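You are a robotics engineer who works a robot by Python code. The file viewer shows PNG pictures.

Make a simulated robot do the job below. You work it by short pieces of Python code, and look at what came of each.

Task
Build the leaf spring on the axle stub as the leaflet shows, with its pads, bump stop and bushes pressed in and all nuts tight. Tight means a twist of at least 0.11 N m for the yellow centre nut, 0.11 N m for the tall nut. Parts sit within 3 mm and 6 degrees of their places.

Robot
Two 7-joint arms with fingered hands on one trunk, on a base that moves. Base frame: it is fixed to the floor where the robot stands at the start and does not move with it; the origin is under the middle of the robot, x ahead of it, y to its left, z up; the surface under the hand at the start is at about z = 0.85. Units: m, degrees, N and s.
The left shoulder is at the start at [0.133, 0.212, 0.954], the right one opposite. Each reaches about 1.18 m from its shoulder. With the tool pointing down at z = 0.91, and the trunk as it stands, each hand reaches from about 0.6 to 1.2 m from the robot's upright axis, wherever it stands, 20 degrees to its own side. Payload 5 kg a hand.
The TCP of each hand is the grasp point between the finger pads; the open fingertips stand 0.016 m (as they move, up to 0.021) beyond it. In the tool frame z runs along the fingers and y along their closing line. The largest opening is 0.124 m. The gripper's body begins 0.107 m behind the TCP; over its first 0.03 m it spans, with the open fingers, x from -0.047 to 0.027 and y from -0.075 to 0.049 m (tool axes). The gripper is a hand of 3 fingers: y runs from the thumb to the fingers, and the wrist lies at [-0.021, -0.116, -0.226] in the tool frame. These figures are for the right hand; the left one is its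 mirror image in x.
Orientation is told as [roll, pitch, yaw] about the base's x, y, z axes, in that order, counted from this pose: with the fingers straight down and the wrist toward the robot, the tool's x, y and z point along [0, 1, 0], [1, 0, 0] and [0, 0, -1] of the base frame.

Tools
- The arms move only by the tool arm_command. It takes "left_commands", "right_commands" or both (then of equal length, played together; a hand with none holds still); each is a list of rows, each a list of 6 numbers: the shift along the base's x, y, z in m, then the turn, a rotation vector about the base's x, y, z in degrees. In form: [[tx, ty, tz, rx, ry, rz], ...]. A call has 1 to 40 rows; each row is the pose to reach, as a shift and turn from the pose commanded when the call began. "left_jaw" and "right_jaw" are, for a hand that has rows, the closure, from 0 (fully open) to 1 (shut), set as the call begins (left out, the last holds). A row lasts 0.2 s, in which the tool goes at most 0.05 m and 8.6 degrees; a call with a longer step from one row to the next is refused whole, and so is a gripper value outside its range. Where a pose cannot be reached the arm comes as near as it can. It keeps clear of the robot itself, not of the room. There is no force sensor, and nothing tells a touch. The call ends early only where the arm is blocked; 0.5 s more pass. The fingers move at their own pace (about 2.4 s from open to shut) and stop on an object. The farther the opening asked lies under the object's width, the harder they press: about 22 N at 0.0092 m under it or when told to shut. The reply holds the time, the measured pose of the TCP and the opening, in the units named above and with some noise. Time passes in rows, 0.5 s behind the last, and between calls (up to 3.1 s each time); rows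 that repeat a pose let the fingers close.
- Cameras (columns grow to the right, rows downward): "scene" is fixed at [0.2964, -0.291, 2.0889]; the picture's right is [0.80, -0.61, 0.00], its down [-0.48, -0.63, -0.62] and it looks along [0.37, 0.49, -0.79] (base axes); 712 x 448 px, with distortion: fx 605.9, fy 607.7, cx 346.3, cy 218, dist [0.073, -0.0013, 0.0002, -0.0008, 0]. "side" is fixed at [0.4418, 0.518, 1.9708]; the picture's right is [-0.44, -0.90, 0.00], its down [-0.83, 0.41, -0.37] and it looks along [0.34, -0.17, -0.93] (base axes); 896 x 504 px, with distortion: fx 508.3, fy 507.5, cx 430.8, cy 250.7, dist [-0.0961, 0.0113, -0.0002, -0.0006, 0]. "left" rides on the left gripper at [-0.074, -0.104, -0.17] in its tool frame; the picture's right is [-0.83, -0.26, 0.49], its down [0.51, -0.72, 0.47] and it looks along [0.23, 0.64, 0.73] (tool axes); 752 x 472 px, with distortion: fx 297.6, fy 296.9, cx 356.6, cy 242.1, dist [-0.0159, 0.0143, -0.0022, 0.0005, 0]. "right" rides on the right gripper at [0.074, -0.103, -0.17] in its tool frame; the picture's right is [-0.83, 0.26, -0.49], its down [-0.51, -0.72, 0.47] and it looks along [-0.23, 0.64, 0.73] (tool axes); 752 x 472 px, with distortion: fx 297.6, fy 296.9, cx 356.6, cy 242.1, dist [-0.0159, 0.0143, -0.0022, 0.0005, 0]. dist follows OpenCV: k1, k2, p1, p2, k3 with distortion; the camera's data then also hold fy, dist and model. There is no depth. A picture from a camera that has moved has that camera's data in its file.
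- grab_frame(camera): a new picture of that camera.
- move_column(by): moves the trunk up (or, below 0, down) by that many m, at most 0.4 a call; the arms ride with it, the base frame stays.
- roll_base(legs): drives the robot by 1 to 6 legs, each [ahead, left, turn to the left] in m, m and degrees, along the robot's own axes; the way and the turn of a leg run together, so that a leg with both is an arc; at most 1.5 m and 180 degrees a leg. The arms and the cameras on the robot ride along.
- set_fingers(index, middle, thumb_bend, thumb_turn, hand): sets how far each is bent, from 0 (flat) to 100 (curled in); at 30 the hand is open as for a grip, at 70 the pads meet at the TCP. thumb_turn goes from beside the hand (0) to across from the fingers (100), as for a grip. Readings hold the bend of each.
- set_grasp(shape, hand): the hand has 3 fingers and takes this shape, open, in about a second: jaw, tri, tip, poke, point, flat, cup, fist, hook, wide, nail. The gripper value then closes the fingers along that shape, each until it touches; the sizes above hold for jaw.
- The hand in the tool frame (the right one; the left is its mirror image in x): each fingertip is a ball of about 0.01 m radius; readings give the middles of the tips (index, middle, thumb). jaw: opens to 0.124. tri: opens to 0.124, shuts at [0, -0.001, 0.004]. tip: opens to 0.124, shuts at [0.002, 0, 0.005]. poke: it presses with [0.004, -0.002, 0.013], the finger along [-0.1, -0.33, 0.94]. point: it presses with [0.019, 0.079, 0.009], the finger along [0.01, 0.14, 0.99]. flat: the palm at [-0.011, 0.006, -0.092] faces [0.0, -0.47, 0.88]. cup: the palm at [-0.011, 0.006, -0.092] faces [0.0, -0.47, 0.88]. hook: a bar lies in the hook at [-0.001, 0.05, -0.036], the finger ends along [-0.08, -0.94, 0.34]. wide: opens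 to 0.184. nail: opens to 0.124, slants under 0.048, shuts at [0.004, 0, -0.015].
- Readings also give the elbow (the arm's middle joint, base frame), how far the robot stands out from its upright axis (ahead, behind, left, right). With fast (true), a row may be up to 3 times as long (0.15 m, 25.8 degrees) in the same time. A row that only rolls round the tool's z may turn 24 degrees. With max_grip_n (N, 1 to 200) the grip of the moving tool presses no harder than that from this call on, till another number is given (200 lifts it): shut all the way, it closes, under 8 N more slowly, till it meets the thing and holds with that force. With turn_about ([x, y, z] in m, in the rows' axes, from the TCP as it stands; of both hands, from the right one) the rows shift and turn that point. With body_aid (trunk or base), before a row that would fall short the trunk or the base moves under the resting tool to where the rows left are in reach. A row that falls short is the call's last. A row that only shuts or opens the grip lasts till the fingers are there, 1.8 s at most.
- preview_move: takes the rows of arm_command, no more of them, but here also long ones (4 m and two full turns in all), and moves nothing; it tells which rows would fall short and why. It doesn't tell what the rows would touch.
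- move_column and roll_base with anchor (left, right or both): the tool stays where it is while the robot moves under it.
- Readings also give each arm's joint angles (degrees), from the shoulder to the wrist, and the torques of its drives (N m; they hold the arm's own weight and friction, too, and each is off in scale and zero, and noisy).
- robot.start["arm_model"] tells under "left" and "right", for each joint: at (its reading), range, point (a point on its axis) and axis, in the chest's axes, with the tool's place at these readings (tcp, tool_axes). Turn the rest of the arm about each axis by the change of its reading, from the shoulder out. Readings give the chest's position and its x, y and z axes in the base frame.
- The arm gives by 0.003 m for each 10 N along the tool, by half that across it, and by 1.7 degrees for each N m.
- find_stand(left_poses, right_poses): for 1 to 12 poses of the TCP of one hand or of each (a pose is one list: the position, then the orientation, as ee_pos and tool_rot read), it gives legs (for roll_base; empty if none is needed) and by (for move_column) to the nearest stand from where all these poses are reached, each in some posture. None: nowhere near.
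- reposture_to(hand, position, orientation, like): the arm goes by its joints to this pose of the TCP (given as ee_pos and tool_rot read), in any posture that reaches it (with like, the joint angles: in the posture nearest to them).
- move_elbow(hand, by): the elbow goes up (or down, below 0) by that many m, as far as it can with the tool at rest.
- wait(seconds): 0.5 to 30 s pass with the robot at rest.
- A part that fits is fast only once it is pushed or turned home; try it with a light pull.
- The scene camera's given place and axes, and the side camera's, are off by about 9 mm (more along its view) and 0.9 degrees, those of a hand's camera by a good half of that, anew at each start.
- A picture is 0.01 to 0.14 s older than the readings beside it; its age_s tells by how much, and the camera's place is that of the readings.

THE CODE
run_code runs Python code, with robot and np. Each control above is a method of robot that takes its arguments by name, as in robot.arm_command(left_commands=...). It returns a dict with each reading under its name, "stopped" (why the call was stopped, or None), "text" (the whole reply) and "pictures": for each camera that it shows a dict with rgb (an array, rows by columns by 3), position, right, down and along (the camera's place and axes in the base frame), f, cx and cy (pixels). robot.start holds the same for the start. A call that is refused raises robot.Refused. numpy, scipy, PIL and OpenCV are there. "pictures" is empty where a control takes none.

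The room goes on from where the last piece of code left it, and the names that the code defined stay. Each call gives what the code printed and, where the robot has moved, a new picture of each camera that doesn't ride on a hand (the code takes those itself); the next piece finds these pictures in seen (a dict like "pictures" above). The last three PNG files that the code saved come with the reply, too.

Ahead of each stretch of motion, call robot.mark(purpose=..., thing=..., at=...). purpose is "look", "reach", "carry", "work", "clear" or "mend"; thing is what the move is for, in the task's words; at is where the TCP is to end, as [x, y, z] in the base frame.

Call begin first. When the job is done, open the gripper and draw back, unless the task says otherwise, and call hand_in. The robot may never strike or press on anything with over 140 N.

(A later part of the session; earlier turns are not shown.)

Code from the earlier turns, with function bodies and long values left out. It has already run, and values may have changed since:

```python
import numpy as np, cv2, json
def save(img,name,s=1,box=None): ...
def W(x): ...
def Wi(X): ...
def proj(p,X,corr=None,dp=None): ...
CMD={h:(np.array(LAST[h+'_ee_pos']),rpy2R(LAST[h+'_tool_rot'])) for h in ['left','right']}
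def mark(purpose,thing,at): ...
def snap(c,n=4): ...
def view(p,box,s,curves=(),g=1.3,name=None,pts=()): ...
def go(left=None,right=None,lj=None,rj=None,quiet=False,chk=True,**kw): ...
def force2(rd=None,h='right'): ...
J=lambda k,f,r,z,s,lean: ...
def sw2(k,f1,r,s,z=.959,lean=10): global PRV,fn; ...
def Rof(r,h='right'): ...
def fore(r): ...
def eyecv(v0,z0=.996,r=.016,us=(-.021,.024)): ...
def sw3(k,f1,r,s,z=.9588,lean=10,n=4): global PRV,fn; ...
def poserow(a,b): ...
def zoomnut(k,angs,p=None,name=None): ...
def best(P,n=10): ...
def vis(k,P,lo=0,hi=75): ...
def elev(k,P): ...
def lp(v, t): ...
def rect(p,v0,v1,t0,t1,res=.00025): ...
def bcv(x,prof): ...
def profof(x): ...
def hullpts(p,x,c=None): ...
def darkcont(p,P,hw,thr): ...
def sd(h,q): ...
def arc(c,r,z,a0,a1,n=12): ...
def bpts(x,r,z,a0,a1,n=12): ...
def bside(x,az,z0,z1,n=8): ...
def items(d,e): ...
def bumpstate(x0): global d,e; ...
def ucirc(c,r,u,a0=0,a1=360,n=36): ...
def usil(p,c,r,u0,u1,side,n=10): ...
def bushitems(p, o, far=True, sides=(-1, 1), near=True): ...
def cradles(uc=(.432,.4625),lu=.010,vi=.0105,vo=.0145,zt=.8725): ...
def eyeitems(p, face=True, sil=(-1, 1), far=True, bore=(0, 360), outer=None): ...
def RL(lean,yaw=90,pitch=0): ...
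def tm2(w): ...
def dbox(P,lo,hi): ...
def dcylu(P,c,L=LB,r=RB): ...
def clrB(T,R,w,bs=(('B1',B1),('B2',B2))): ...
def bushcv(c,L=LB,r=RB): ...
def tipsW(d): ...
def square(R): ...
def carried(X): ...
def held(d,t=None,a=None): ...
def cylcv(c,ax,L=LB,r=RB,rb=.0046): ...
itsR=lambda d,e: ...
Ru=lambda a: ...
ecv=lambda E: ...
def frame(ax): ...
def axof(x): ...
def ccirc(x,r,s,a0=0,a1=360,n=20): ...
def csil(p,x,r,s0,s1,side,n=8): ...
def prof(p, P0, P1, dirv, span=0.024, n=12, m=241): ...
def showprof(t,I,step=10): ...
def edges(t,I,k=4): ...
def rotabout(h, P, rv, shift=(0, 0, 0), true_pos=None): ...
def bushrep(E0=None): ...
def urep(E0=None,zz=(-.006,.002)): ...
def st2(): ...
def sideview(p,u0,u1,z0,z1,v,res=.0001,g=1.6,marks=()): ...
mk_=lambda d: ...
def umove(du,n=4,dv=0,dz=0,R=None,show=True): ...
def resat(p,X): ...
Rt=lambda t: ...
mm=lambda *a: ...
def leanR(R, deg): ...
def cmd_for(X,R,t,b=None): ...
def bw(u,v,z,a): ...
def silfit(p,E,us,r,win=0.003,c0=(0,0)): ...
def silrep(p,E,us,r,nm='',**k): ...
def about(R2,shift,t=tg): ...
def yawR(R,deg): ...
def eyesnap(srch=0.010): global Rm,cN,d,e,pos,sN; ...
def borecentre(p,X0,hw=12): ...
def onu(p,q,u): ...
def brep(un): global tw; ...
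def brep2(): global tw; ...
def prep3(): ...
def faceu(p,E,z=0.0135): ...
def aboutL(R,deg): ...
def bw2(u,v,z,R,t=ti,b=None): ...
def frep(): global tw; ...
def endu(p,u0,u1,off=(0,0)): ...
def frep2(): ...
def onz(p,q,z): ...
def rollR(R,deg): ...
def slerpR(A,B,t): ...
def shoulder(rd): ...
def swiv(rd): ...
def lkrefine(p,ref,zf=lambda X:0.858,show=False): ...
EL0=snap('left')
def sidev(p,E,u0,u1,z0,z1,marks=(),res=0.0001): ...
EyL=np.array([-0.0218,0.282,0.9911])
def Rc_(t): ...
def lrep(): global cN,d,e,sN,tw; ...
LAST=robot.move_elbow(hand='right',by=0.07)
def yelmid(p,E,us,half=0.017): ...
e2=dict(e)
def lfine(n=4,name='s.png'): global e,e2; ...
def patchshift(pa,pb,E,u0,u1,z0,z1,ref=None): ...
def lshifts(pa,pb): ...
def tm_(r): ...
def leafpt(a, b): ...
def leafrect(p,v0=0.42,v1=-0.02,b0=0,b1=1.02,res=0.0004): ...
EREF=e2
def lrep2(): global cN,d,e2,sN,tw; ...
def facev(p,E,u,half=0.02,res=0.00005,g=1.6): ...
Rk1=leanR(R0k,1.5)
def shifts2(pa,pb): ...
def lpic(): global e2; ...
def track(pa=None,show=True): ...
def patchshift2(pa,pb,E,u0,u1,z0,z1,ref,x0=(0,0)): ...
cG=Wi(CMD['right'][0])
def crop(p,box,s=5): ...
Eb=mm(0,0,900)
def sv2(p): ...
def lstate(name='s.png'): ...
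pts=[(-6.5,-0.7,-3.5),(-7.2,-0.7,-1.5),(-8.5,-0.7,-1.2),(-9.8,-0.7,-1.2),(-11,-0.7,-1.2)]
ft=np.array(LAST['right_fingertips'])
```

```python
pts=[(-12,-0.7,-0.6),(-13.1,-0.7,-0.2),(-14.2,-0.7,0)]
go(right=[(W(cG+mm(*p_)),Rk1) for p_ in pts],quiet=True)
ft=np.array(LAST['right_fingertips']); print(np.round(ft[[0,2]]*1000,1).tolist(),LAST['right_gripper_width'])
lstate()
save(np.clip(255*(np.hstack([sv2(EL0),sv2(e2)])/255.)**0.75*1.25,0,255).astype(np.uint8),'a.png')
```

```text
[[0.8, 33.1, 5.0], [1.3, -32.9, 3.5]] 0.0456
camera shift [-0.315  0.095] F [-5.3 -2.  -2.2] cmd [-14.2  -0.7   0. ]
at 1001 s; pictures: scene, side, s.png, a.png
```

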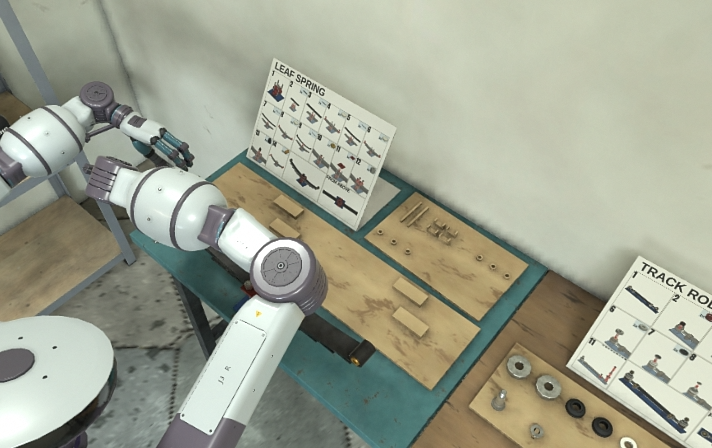

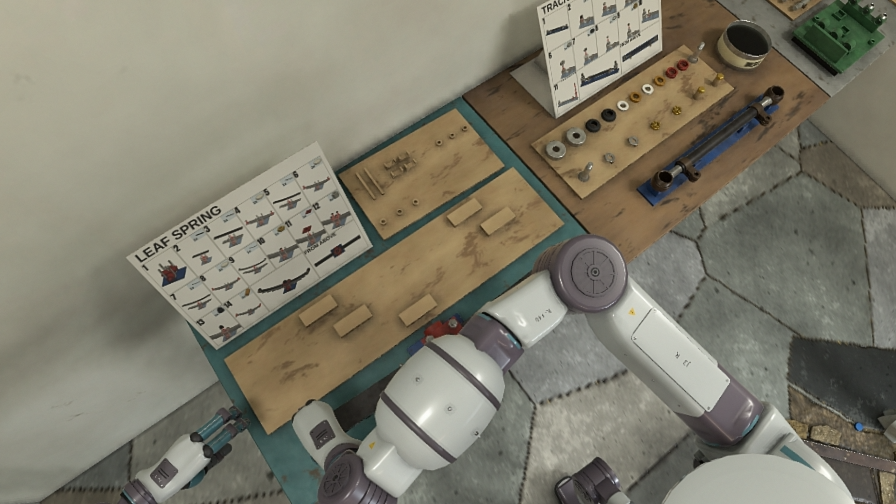

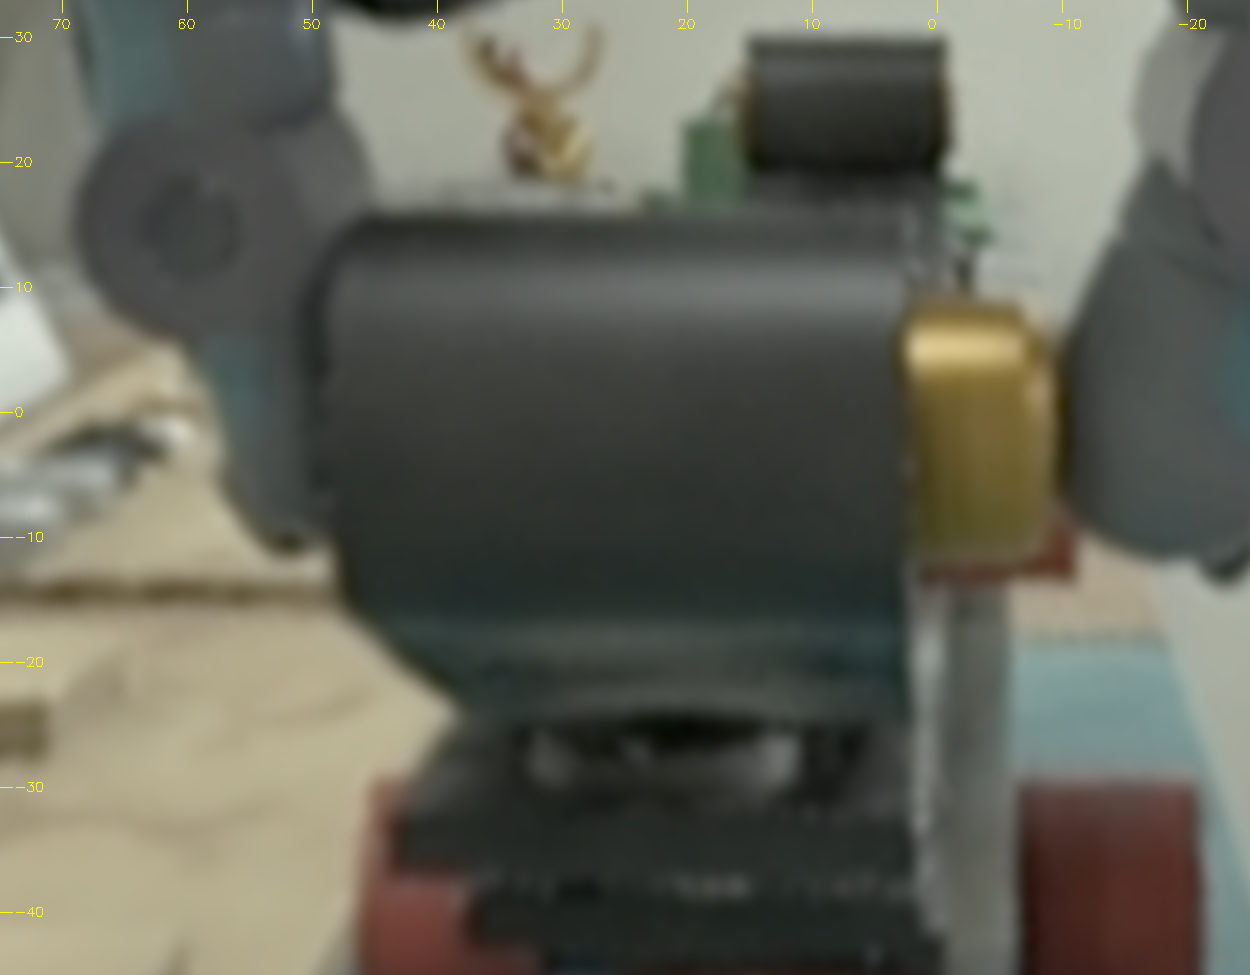

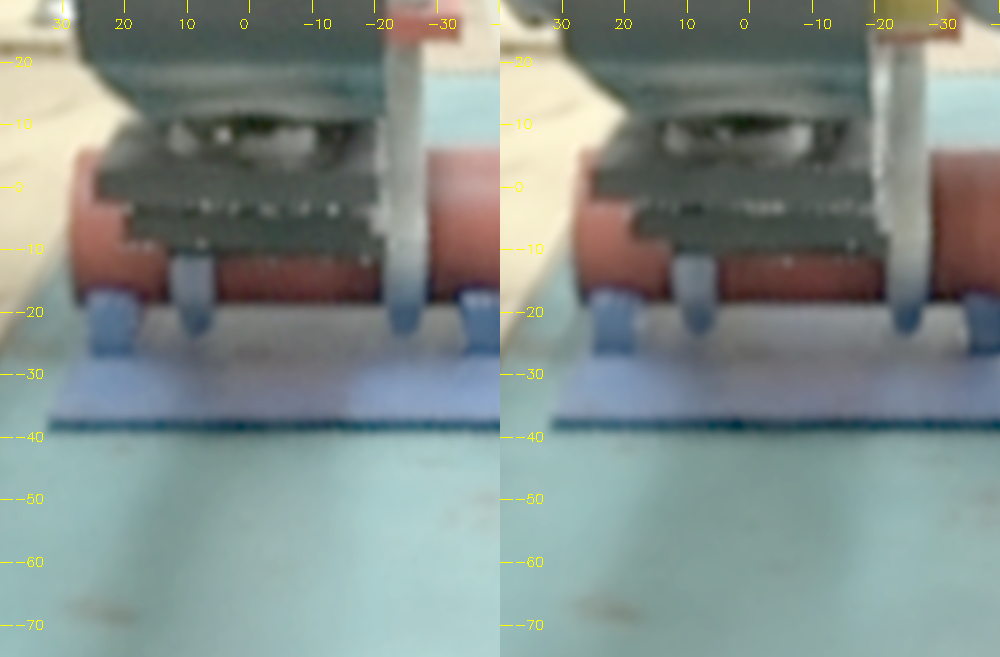

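```python
pts=[(-15,0,0.7),(-15.8,0.2,1.1),(-16.6,0.2,1.2)]
go(right=[(W(cG+mm(*p_)),Rk1) for p_ in pts],quiet=True)
ft=np.array(LAST['right_fingertips']); print(np.round(ft[[0,2]]*1000,1).tolist(),LAST['right_gripper_width'])
lstate()
save(np.clip(255*(np.hstack([sv2(EL0),sv2(e2)])/255.)**0.75*1.25,0,255).astype(np.uint8),'a.png')
```

```text
[[0.3, 33.9, 4.8], [-0.9, -32.7, 3.6]] 0.0459
camera shift [-0.715  0.225] F [-7.9  0.7 -0.4] cmd [-16.6   0.2   1.2]
at 1002 s; pictures: scene, side, s.png, a.png
```

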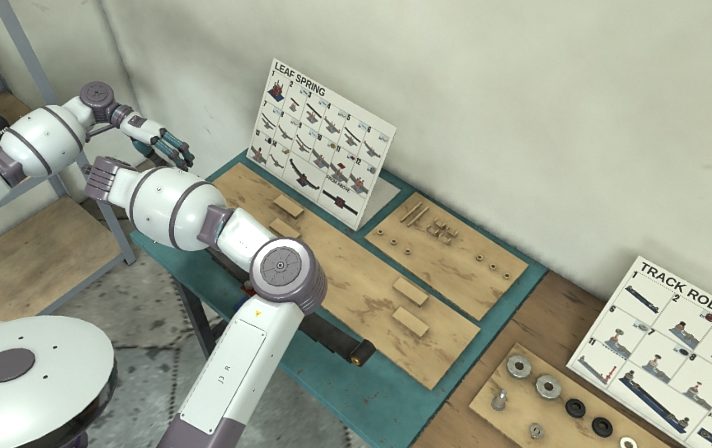

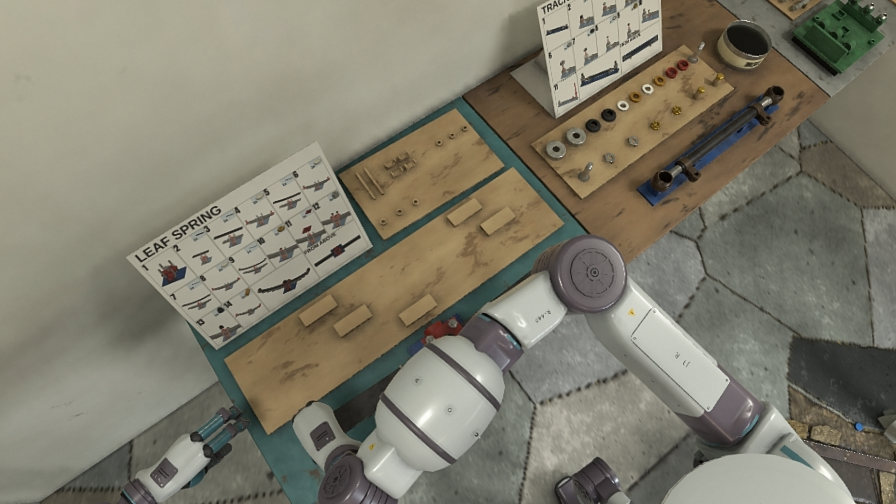

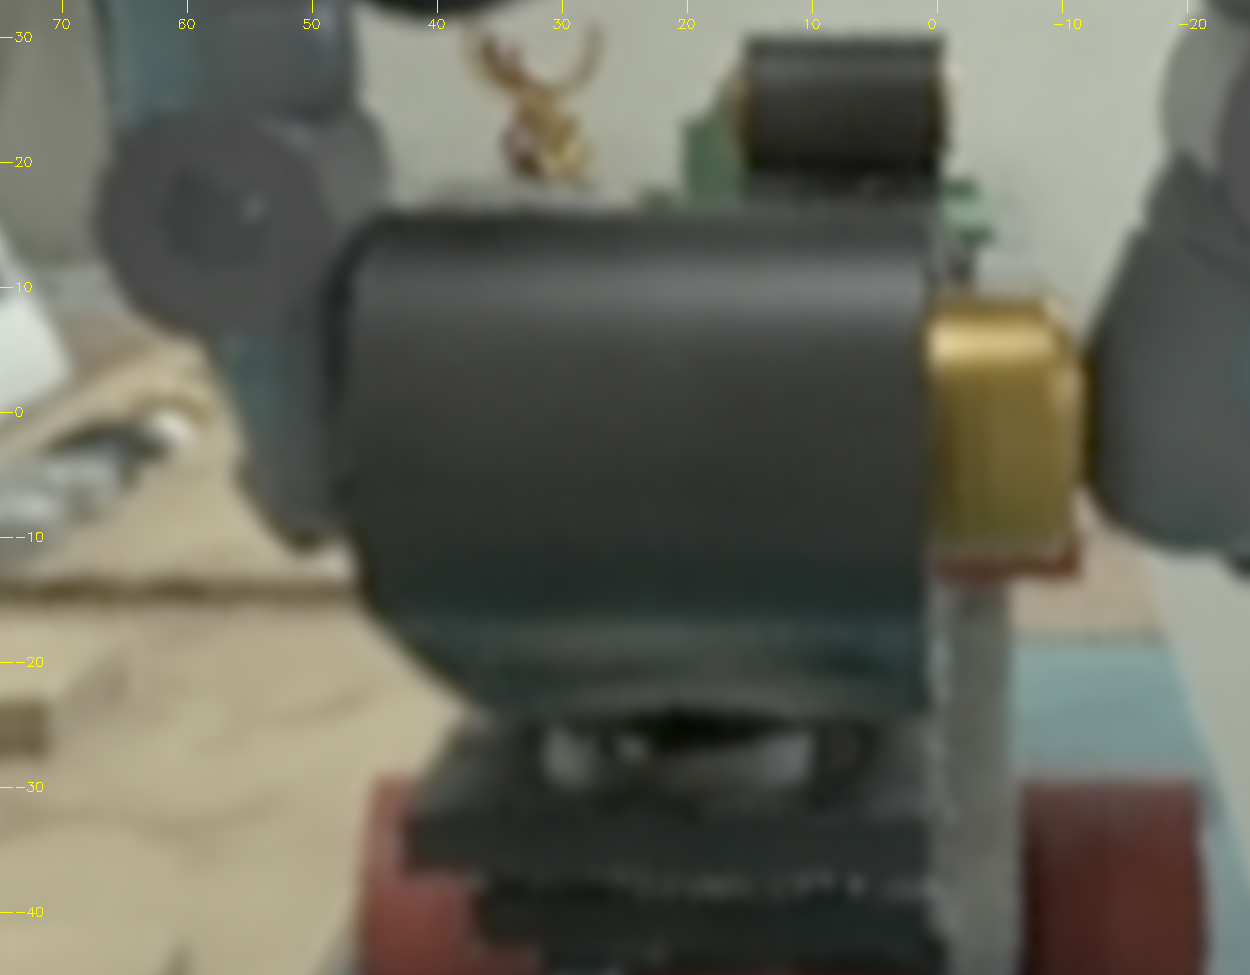

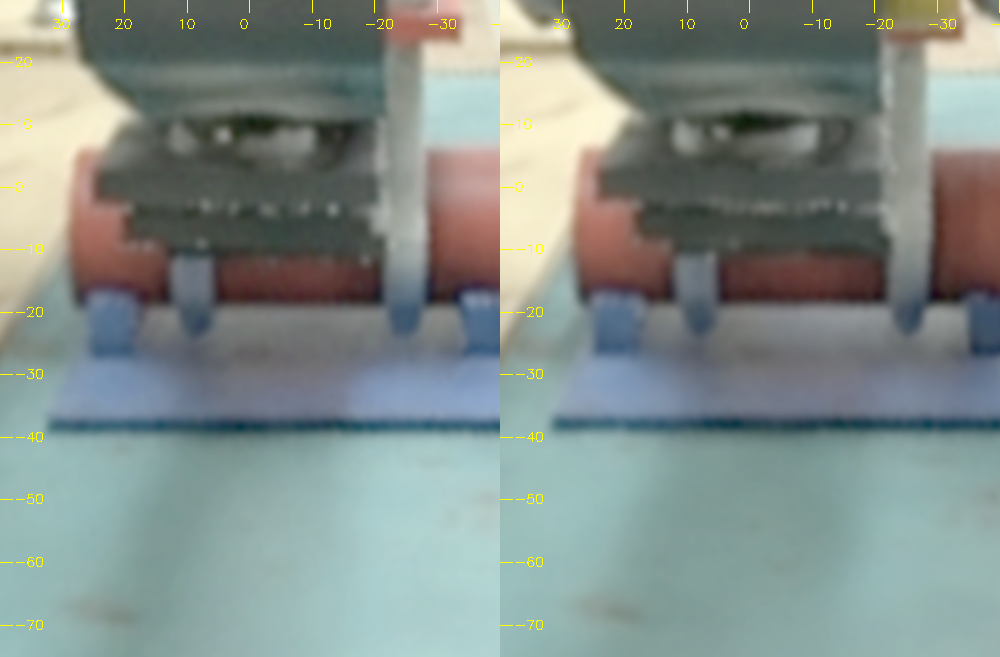

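```python
mark('work','left bush',cG+mm(-2.3,-0.7,-1.3))
pts=[(-14.5,-0.2,0.5),(-12,-0.7,-0.8),(-9.5,-0.7,-1.3),(-7.5,-0.7,-1.3),(-5.5,-0.7,-1.3),(-4,-0.7,-1.3),(-3,-0.7,-1.3)]
go(right=[(W(cG+mm(*p_)),Rk1) for p_ in pts],quiet=True)
ft=np.array(LAST['right_fingertips']); print(np.round(ft[[0,2]]*1000,1).tolist(),LAST['right_gripper_width'])
lstate()
save(np.clip(255*(np.hstack([sv2(EL0),sv2(e2)])/255.)**0.75*1.25,0,255).astype(np.uint8),'a.png')
```

```text
[[1.2, 29.9, 5.0], [0.2, -33.0, 2.6]] 0.0436
camera shift [ 0.355 -0.59 ] F [-0.3 -1.2 -1.8] cmd [-3.  -0.7 -1.3]
at 1004 s; pictures: scene, side, s.png, a.png
```

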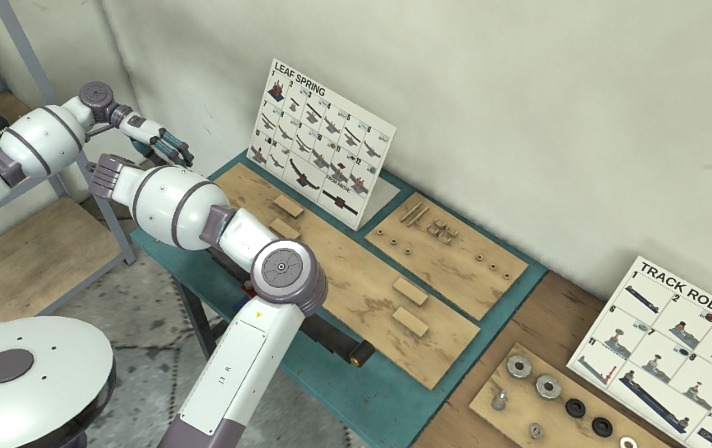

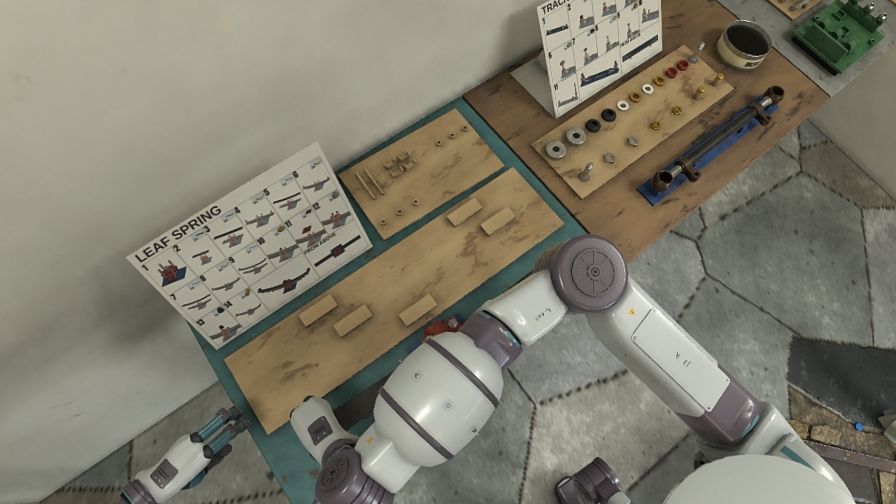

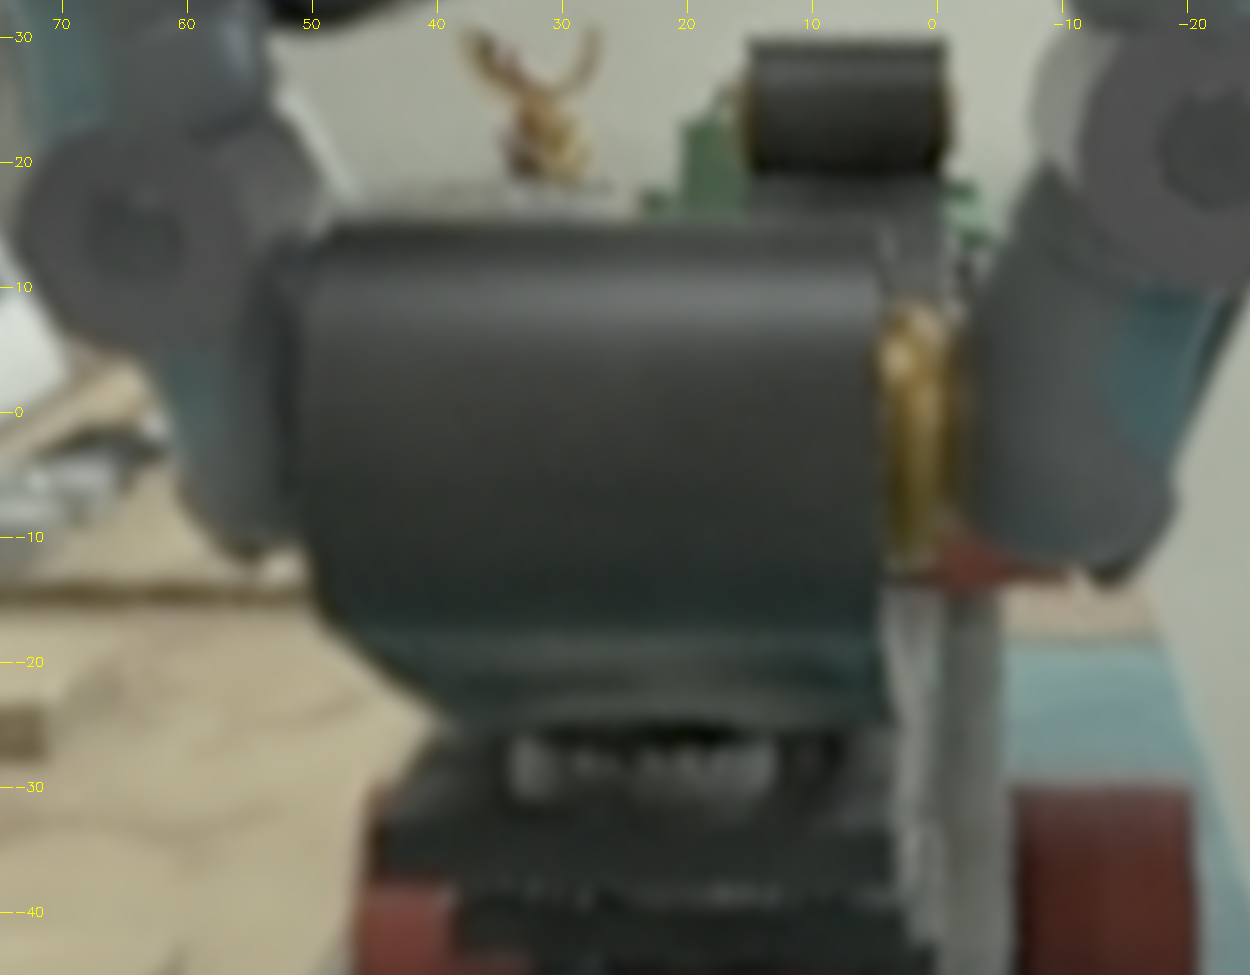

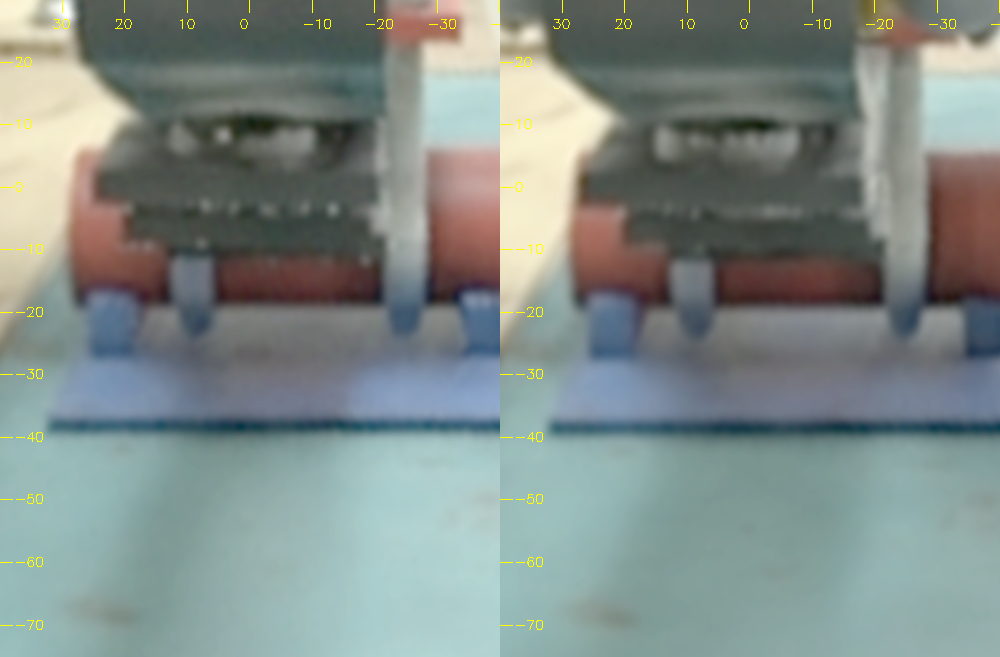

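```python
d=snap('right'); save(d['rgb'],'a.png')
sN=snap('side'); cN=snap('scene')
c=proj(sN,W(np.array([mm(0,-4,960)])))[0]; view(sN,(c[0]-50,c[1]-40,c[0]+50,c[1]+40),9,g=1.5,name='b.png')
def big(p):
    return sidev(p,mm(0,0,940),-.09,.09,-.09,.13,res=0.00028)
save(np.clip(255*(np.hstack([big(EL0),big(e2)])/255.)**0.75*1.2,0,255).astype(np.uint8),'c.png')
```

```text
at 1004 s; pictures: a.png, b.png, c.png
```

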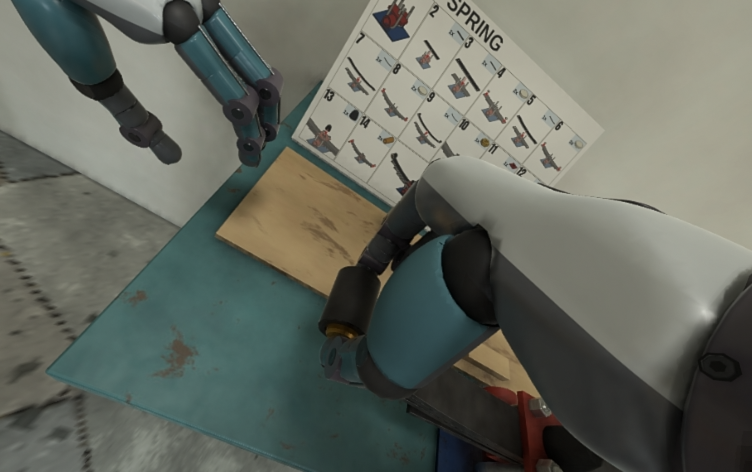

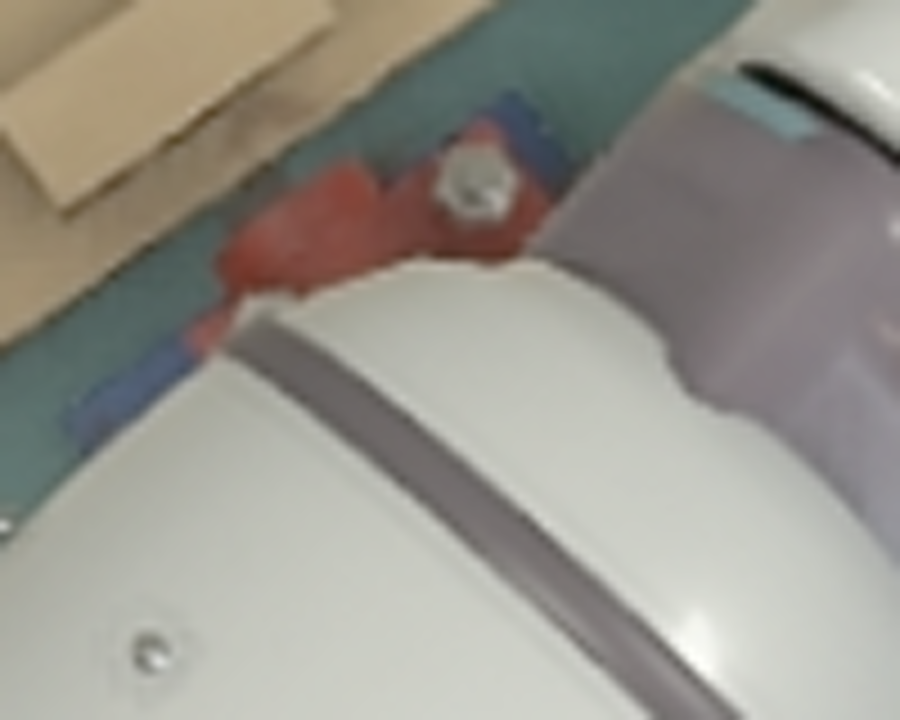

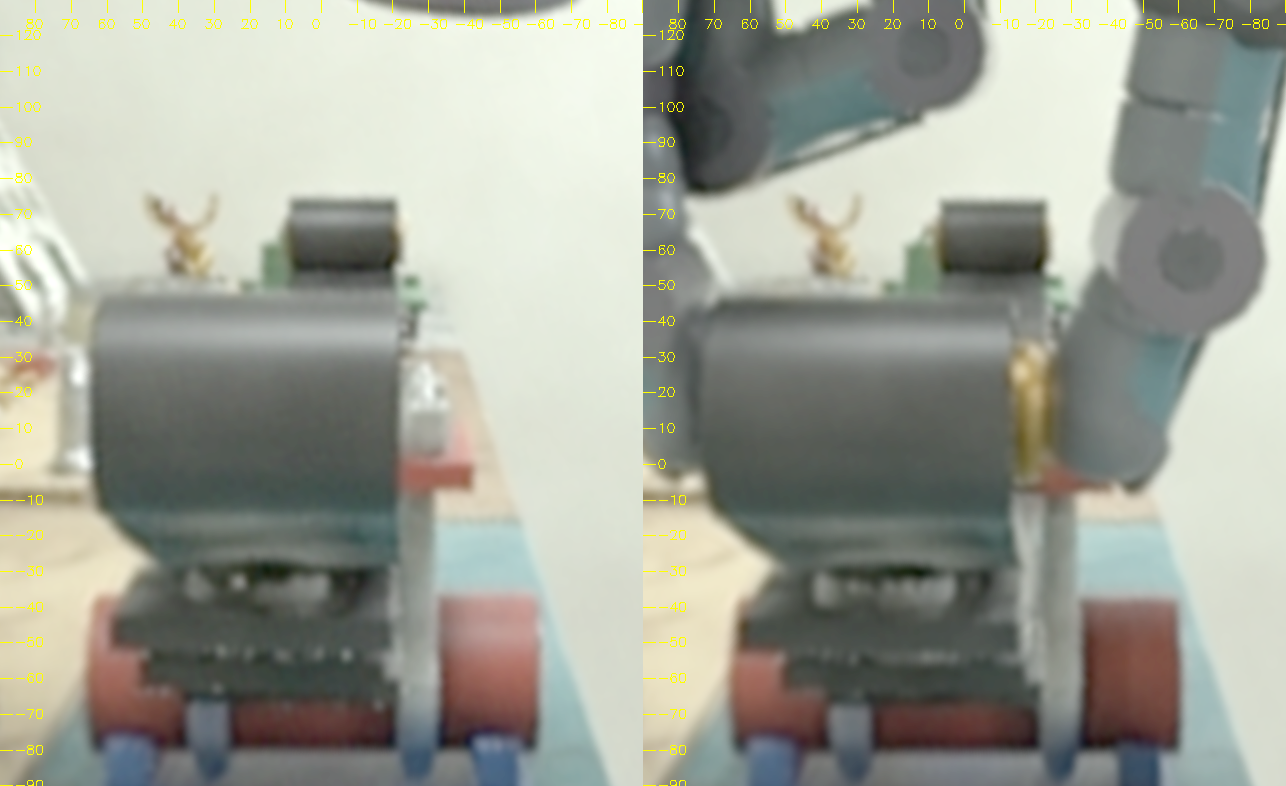

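```python
mark('mend','top leaf',cG+mm(-18,0,1.2))
pts=[(-5.5,-0.3,-0.6),(-8,0,0),(-10.5,0.2,0.6),(-13,0.2,1.0),(-15,0.2,1.2),(-16.6,0.2,1.2),(-18,0.2,1.2)]
go(right=[(W(cG+mm(*p_)),Rk1) for p_ in pts],quiet=True,max_grip_n=16,rj=1.0)
ft=np.array(LAST['right_fingertips']); print(np.round(ft[[0,2]]*1000,1).tolist(),LAST['right_gripper_width'])
lstate()
def bgshift():
    o=[patchshift2(EREF,e2,mm(0,200,856),*b,ref=EREF,x0=(0.1,0.1)) for b in [(70,110,20,45)]]
    o+=[patchshift2(EREF,e2,Eb,*b,ref=EREF,x0=(0.1,0.1)) for b in [(-130,-80,-40,20),(30,75,-60,-35),(-75,-35,-35,0)]]
    print('board,table edge,base,tube',o)
bgshift()
save(np.clip(255*(np.hstack([sv2(EL0),sv2(e2)])/255.)**0.75*1.25,0,255).astype(np.uint8),'a.png')
```

```text
[[1.1, 32.4, 4.7], [0.4, -28.5, 4.0]] 0.042
camera shift [-0.75   0.405] F [-5.4  0.7  1.3] cmd [-18.    0.2   1.2]
board,table edge,base,tube [(array([-3.27,  3.07]), 5.4), (array([-0.52, -0.11]), 0.5), (array([-0.75,  0.44]), 3.1), (array([-0.47,  0.52]), 3.4)]
at 1006 s; pictures: scene, side, s.png, a.png
```

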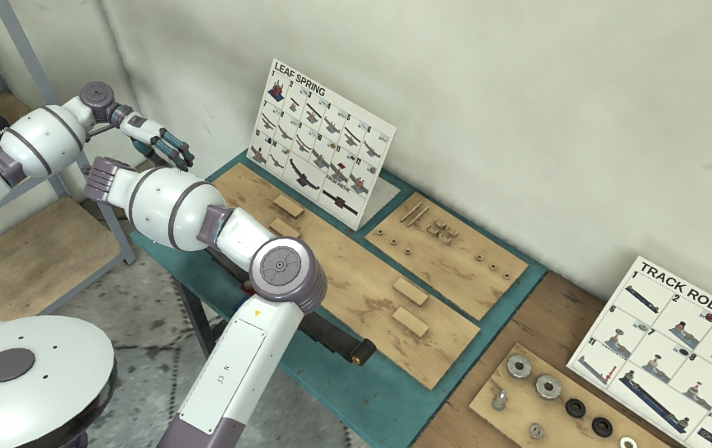

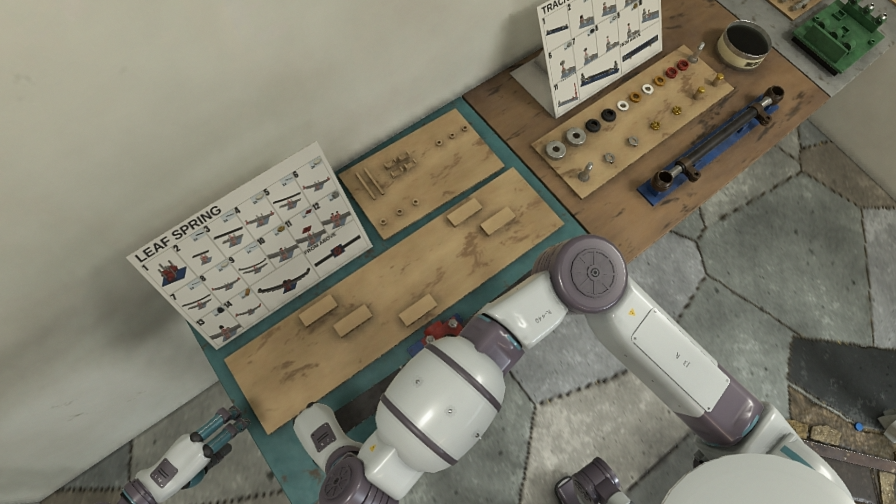

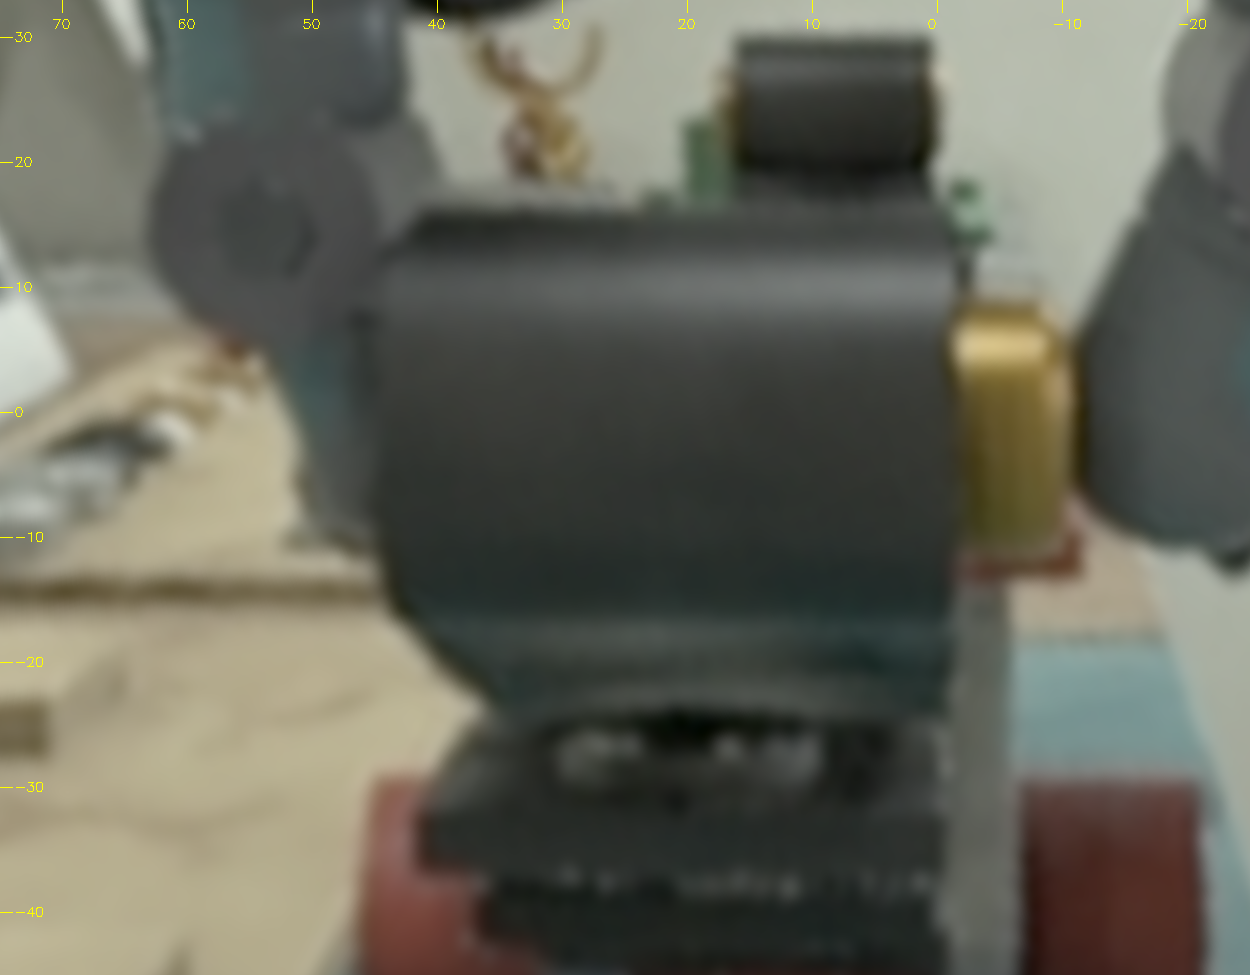

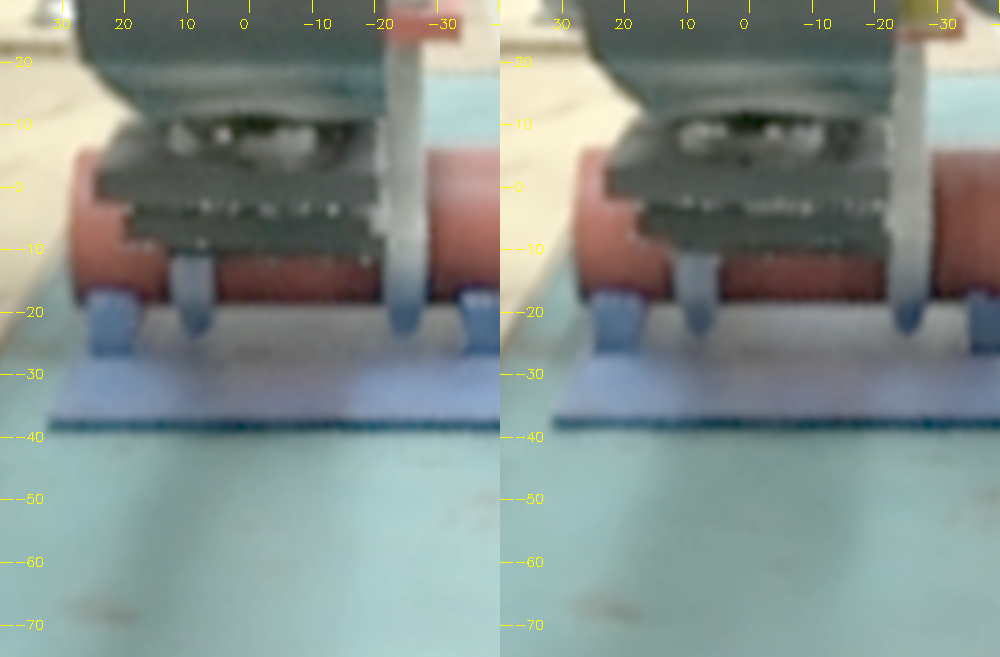

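```python
pts=[(-18.8,0.2,1.0),(-18.8,0.2,1.0),(-17,0,0.6),(-15,0,0.2),(-13,0,0),(-11,0,0),(-9.5,0,0)]
go(right=[(W(cG+mm(*p_)),Rk1) for p_ in pts],quiet=True)
ft=np.array(LAST['right_fingertips']); print(np.round(ft[[0,2]]*1000,1).tolist(),LAST['right_gripper_width'])
lstate()
save(np.clip(255*(np.hstack([sv2(EL0),sv2(e2)])/255.)**0.75*1.25,0,255).astype(np.uint8),'a.png')
```

```text
[[1.1, 30.2, 5.0], [0.7, -32.1, 3.5]] 0.0416
camera shift [-0.115 -0.11 ] F [ 0.9  0.7 -1. ] cmd [-9.5  0.   0. ]
at 1008 s; pictures: scene, side, s.png, a.png
```

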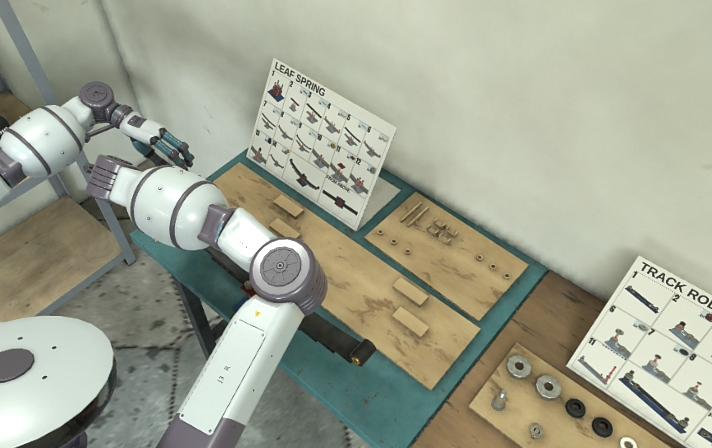

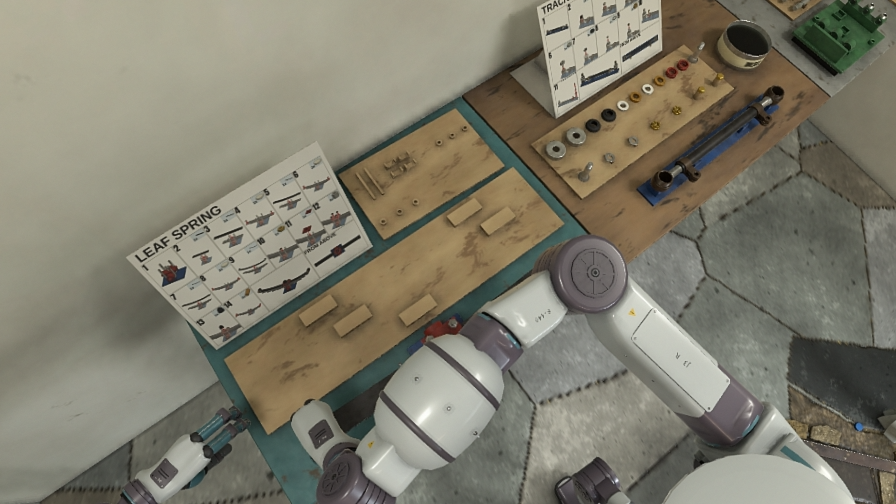

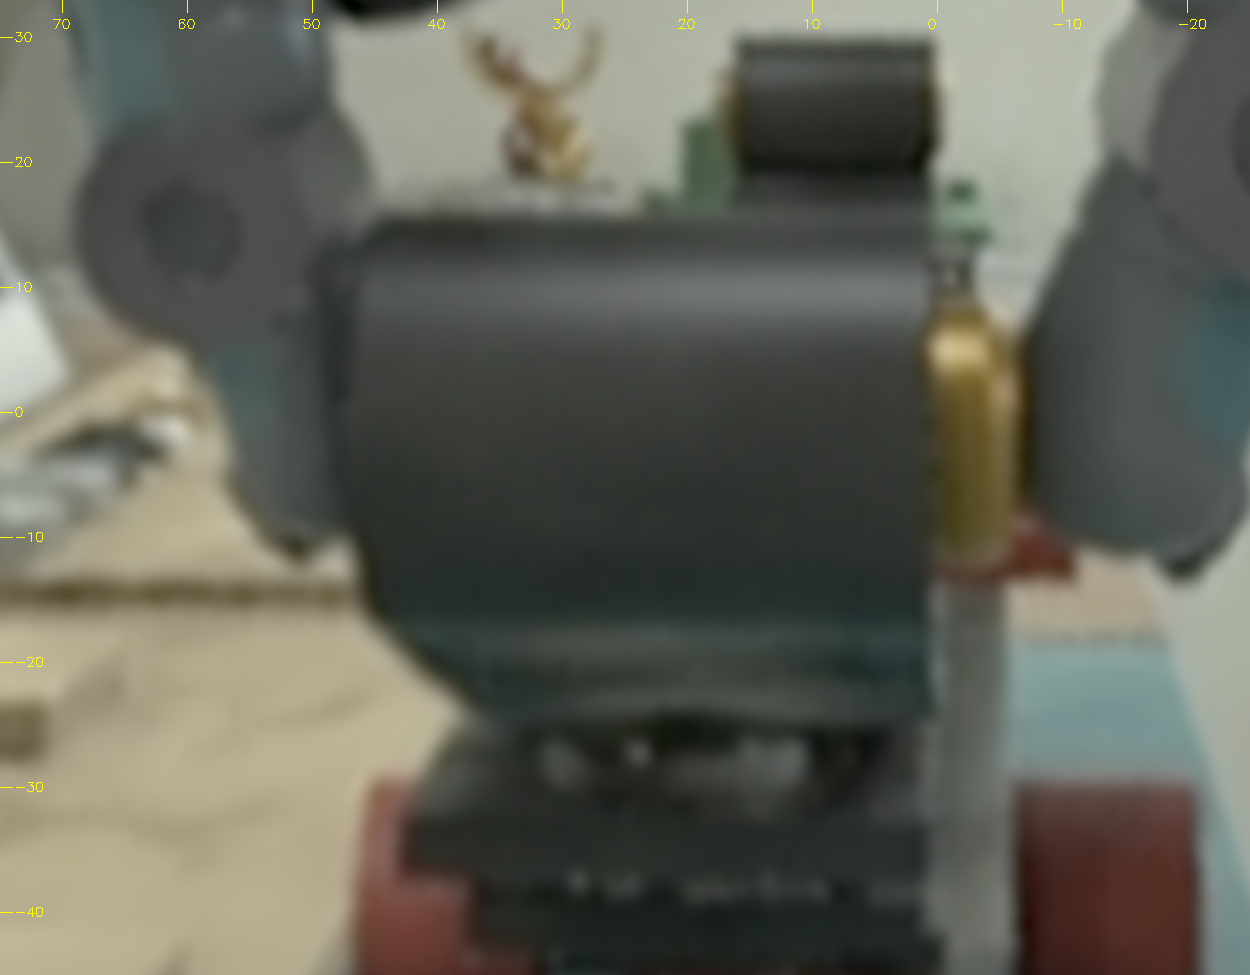

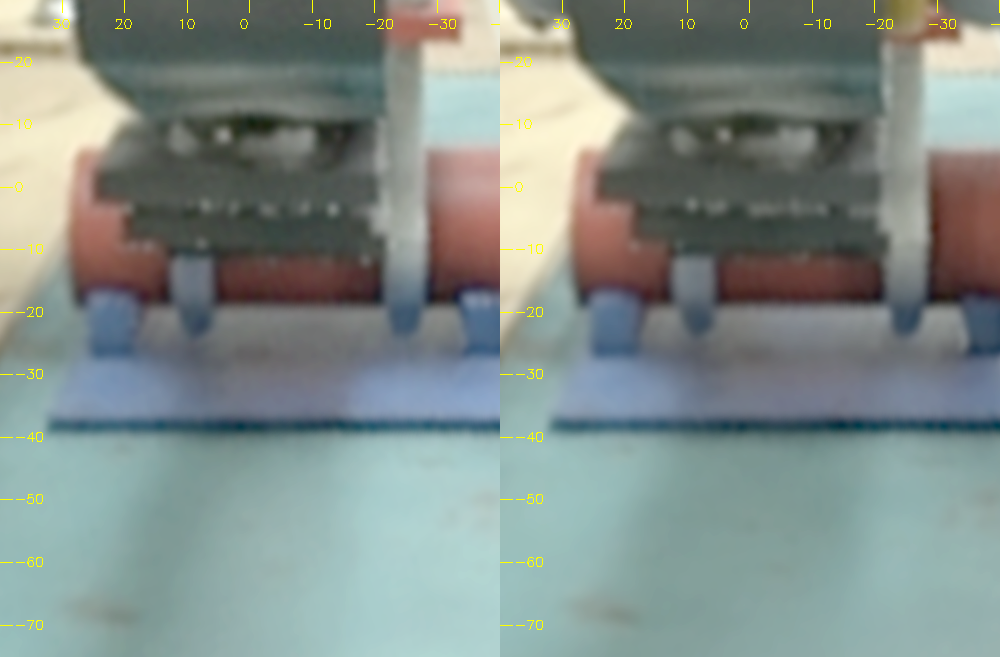

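```python
mark('work','left bush',cG+mm(-4.6,-0.3,0.6))
pts=[(-8.4,-0.3,0.6),(-7.2,-0.3,0.6),(-6.1,-0.3,0.6),(-5.2,-0.3,0.6),(-4.6,-0.3,0.6)]
go(right=[(W(cG+mm(*p_)),Rk1) for p_ in pts],quiet=True)
ft=np.array(LAST['right_fingertips']); print(np.round(ft[[0,2]]*1000,1).tolist(),LAST['right_gripper_width'])
lstate()
```

```text
[[1.0, 28.3, 5.3], [0.1, -32.4, 4.3]] 0.039
camera shift [ 0.17  -0.225] F [ 0.5  0.9 -1.1] cmd [-4.6 -0.3  0.6]
at 1010 s; pictures: scene, side, s.png
```

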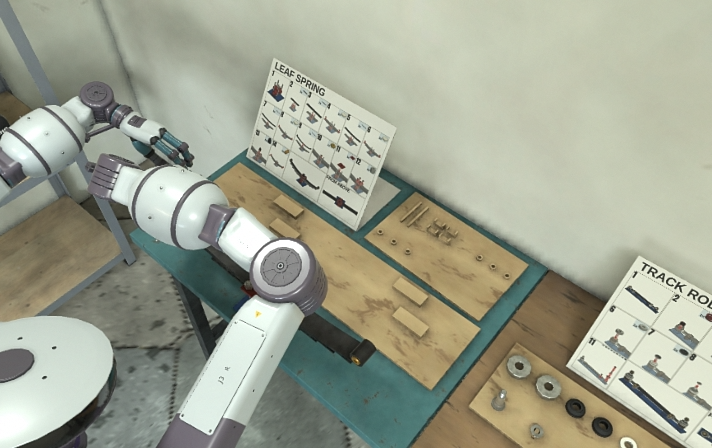

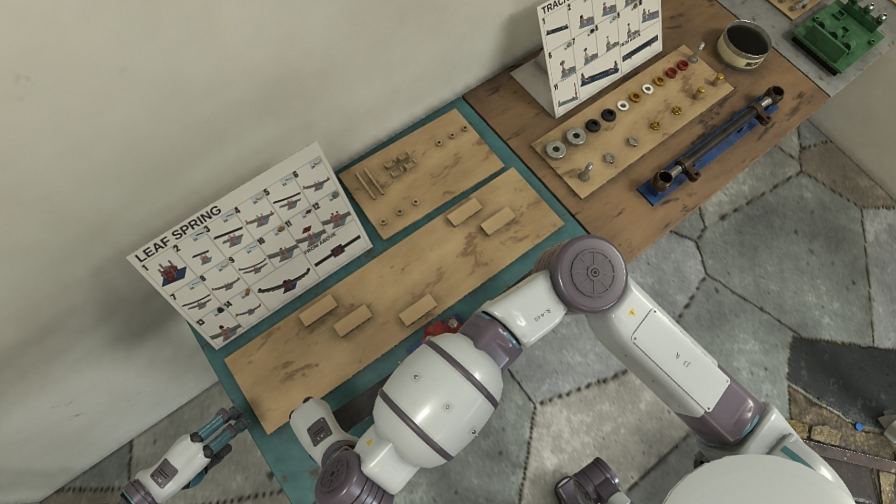

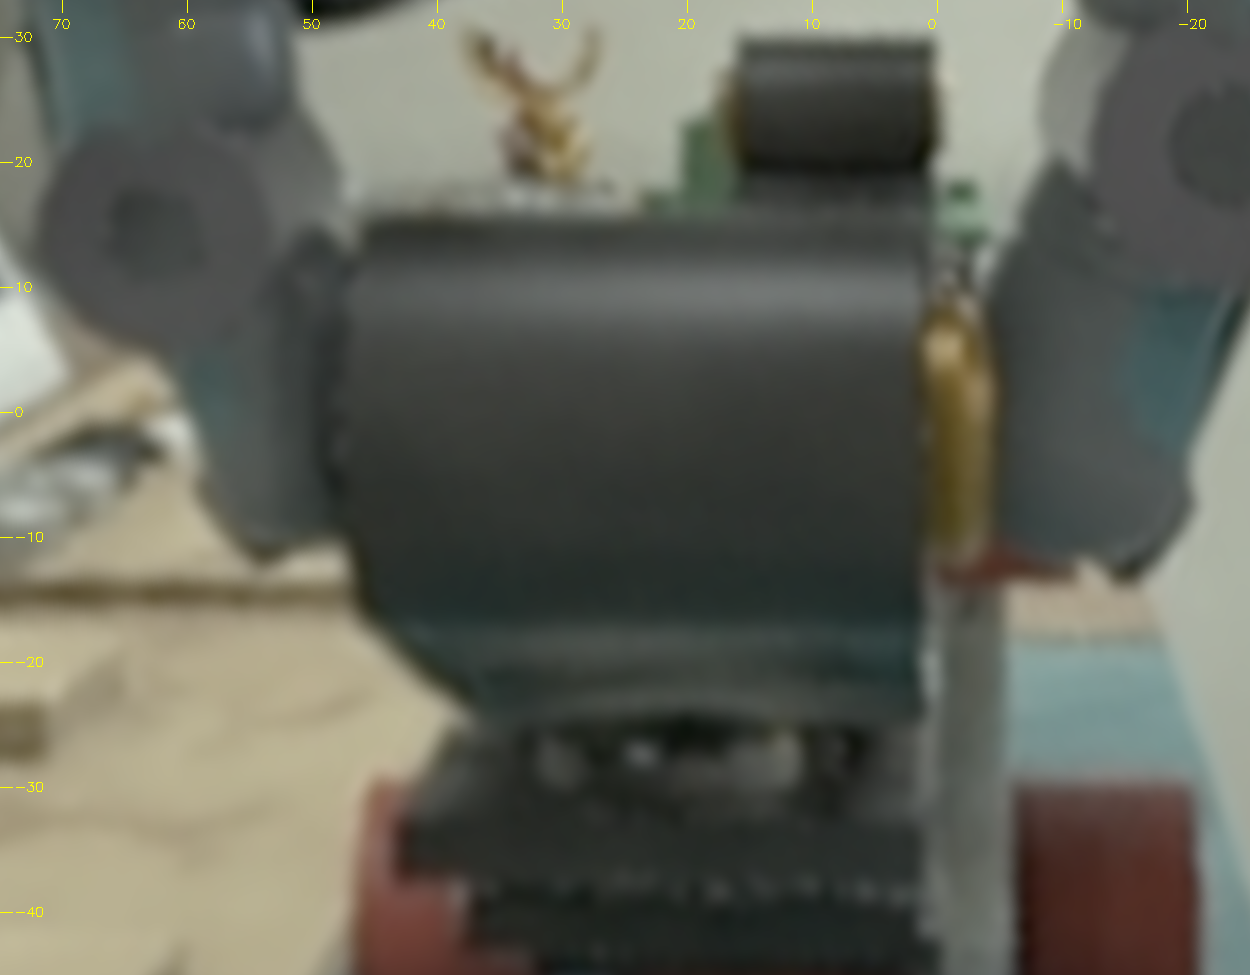

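```python
pts=[(-3.6,-0.4,0.8),(-2.6,-0.4,0.8),(-1.8,-0.4,0.8),(-1.2,-0.4,0.8)]
go(right=[(W(cG+mm(*p_)),Rk1) for p_ in pts],quiet=True)
ft=np.array(LAST['right_fingertips']); print(np.round(ft[[0,2]]*1000,1).tolist(),LAST['right_gripper_width'])
lstate()
```

```text
[[1.0, 28.3, 5.3], [0.1, -32.4, 4.3]] 0.0392
camera shift [-0.25  0.  ] F [-0.1  0.4  1.2] cmd [-1.2 -0.4  0.8]
at 1011 s; pictures: scene, side, s.png
```

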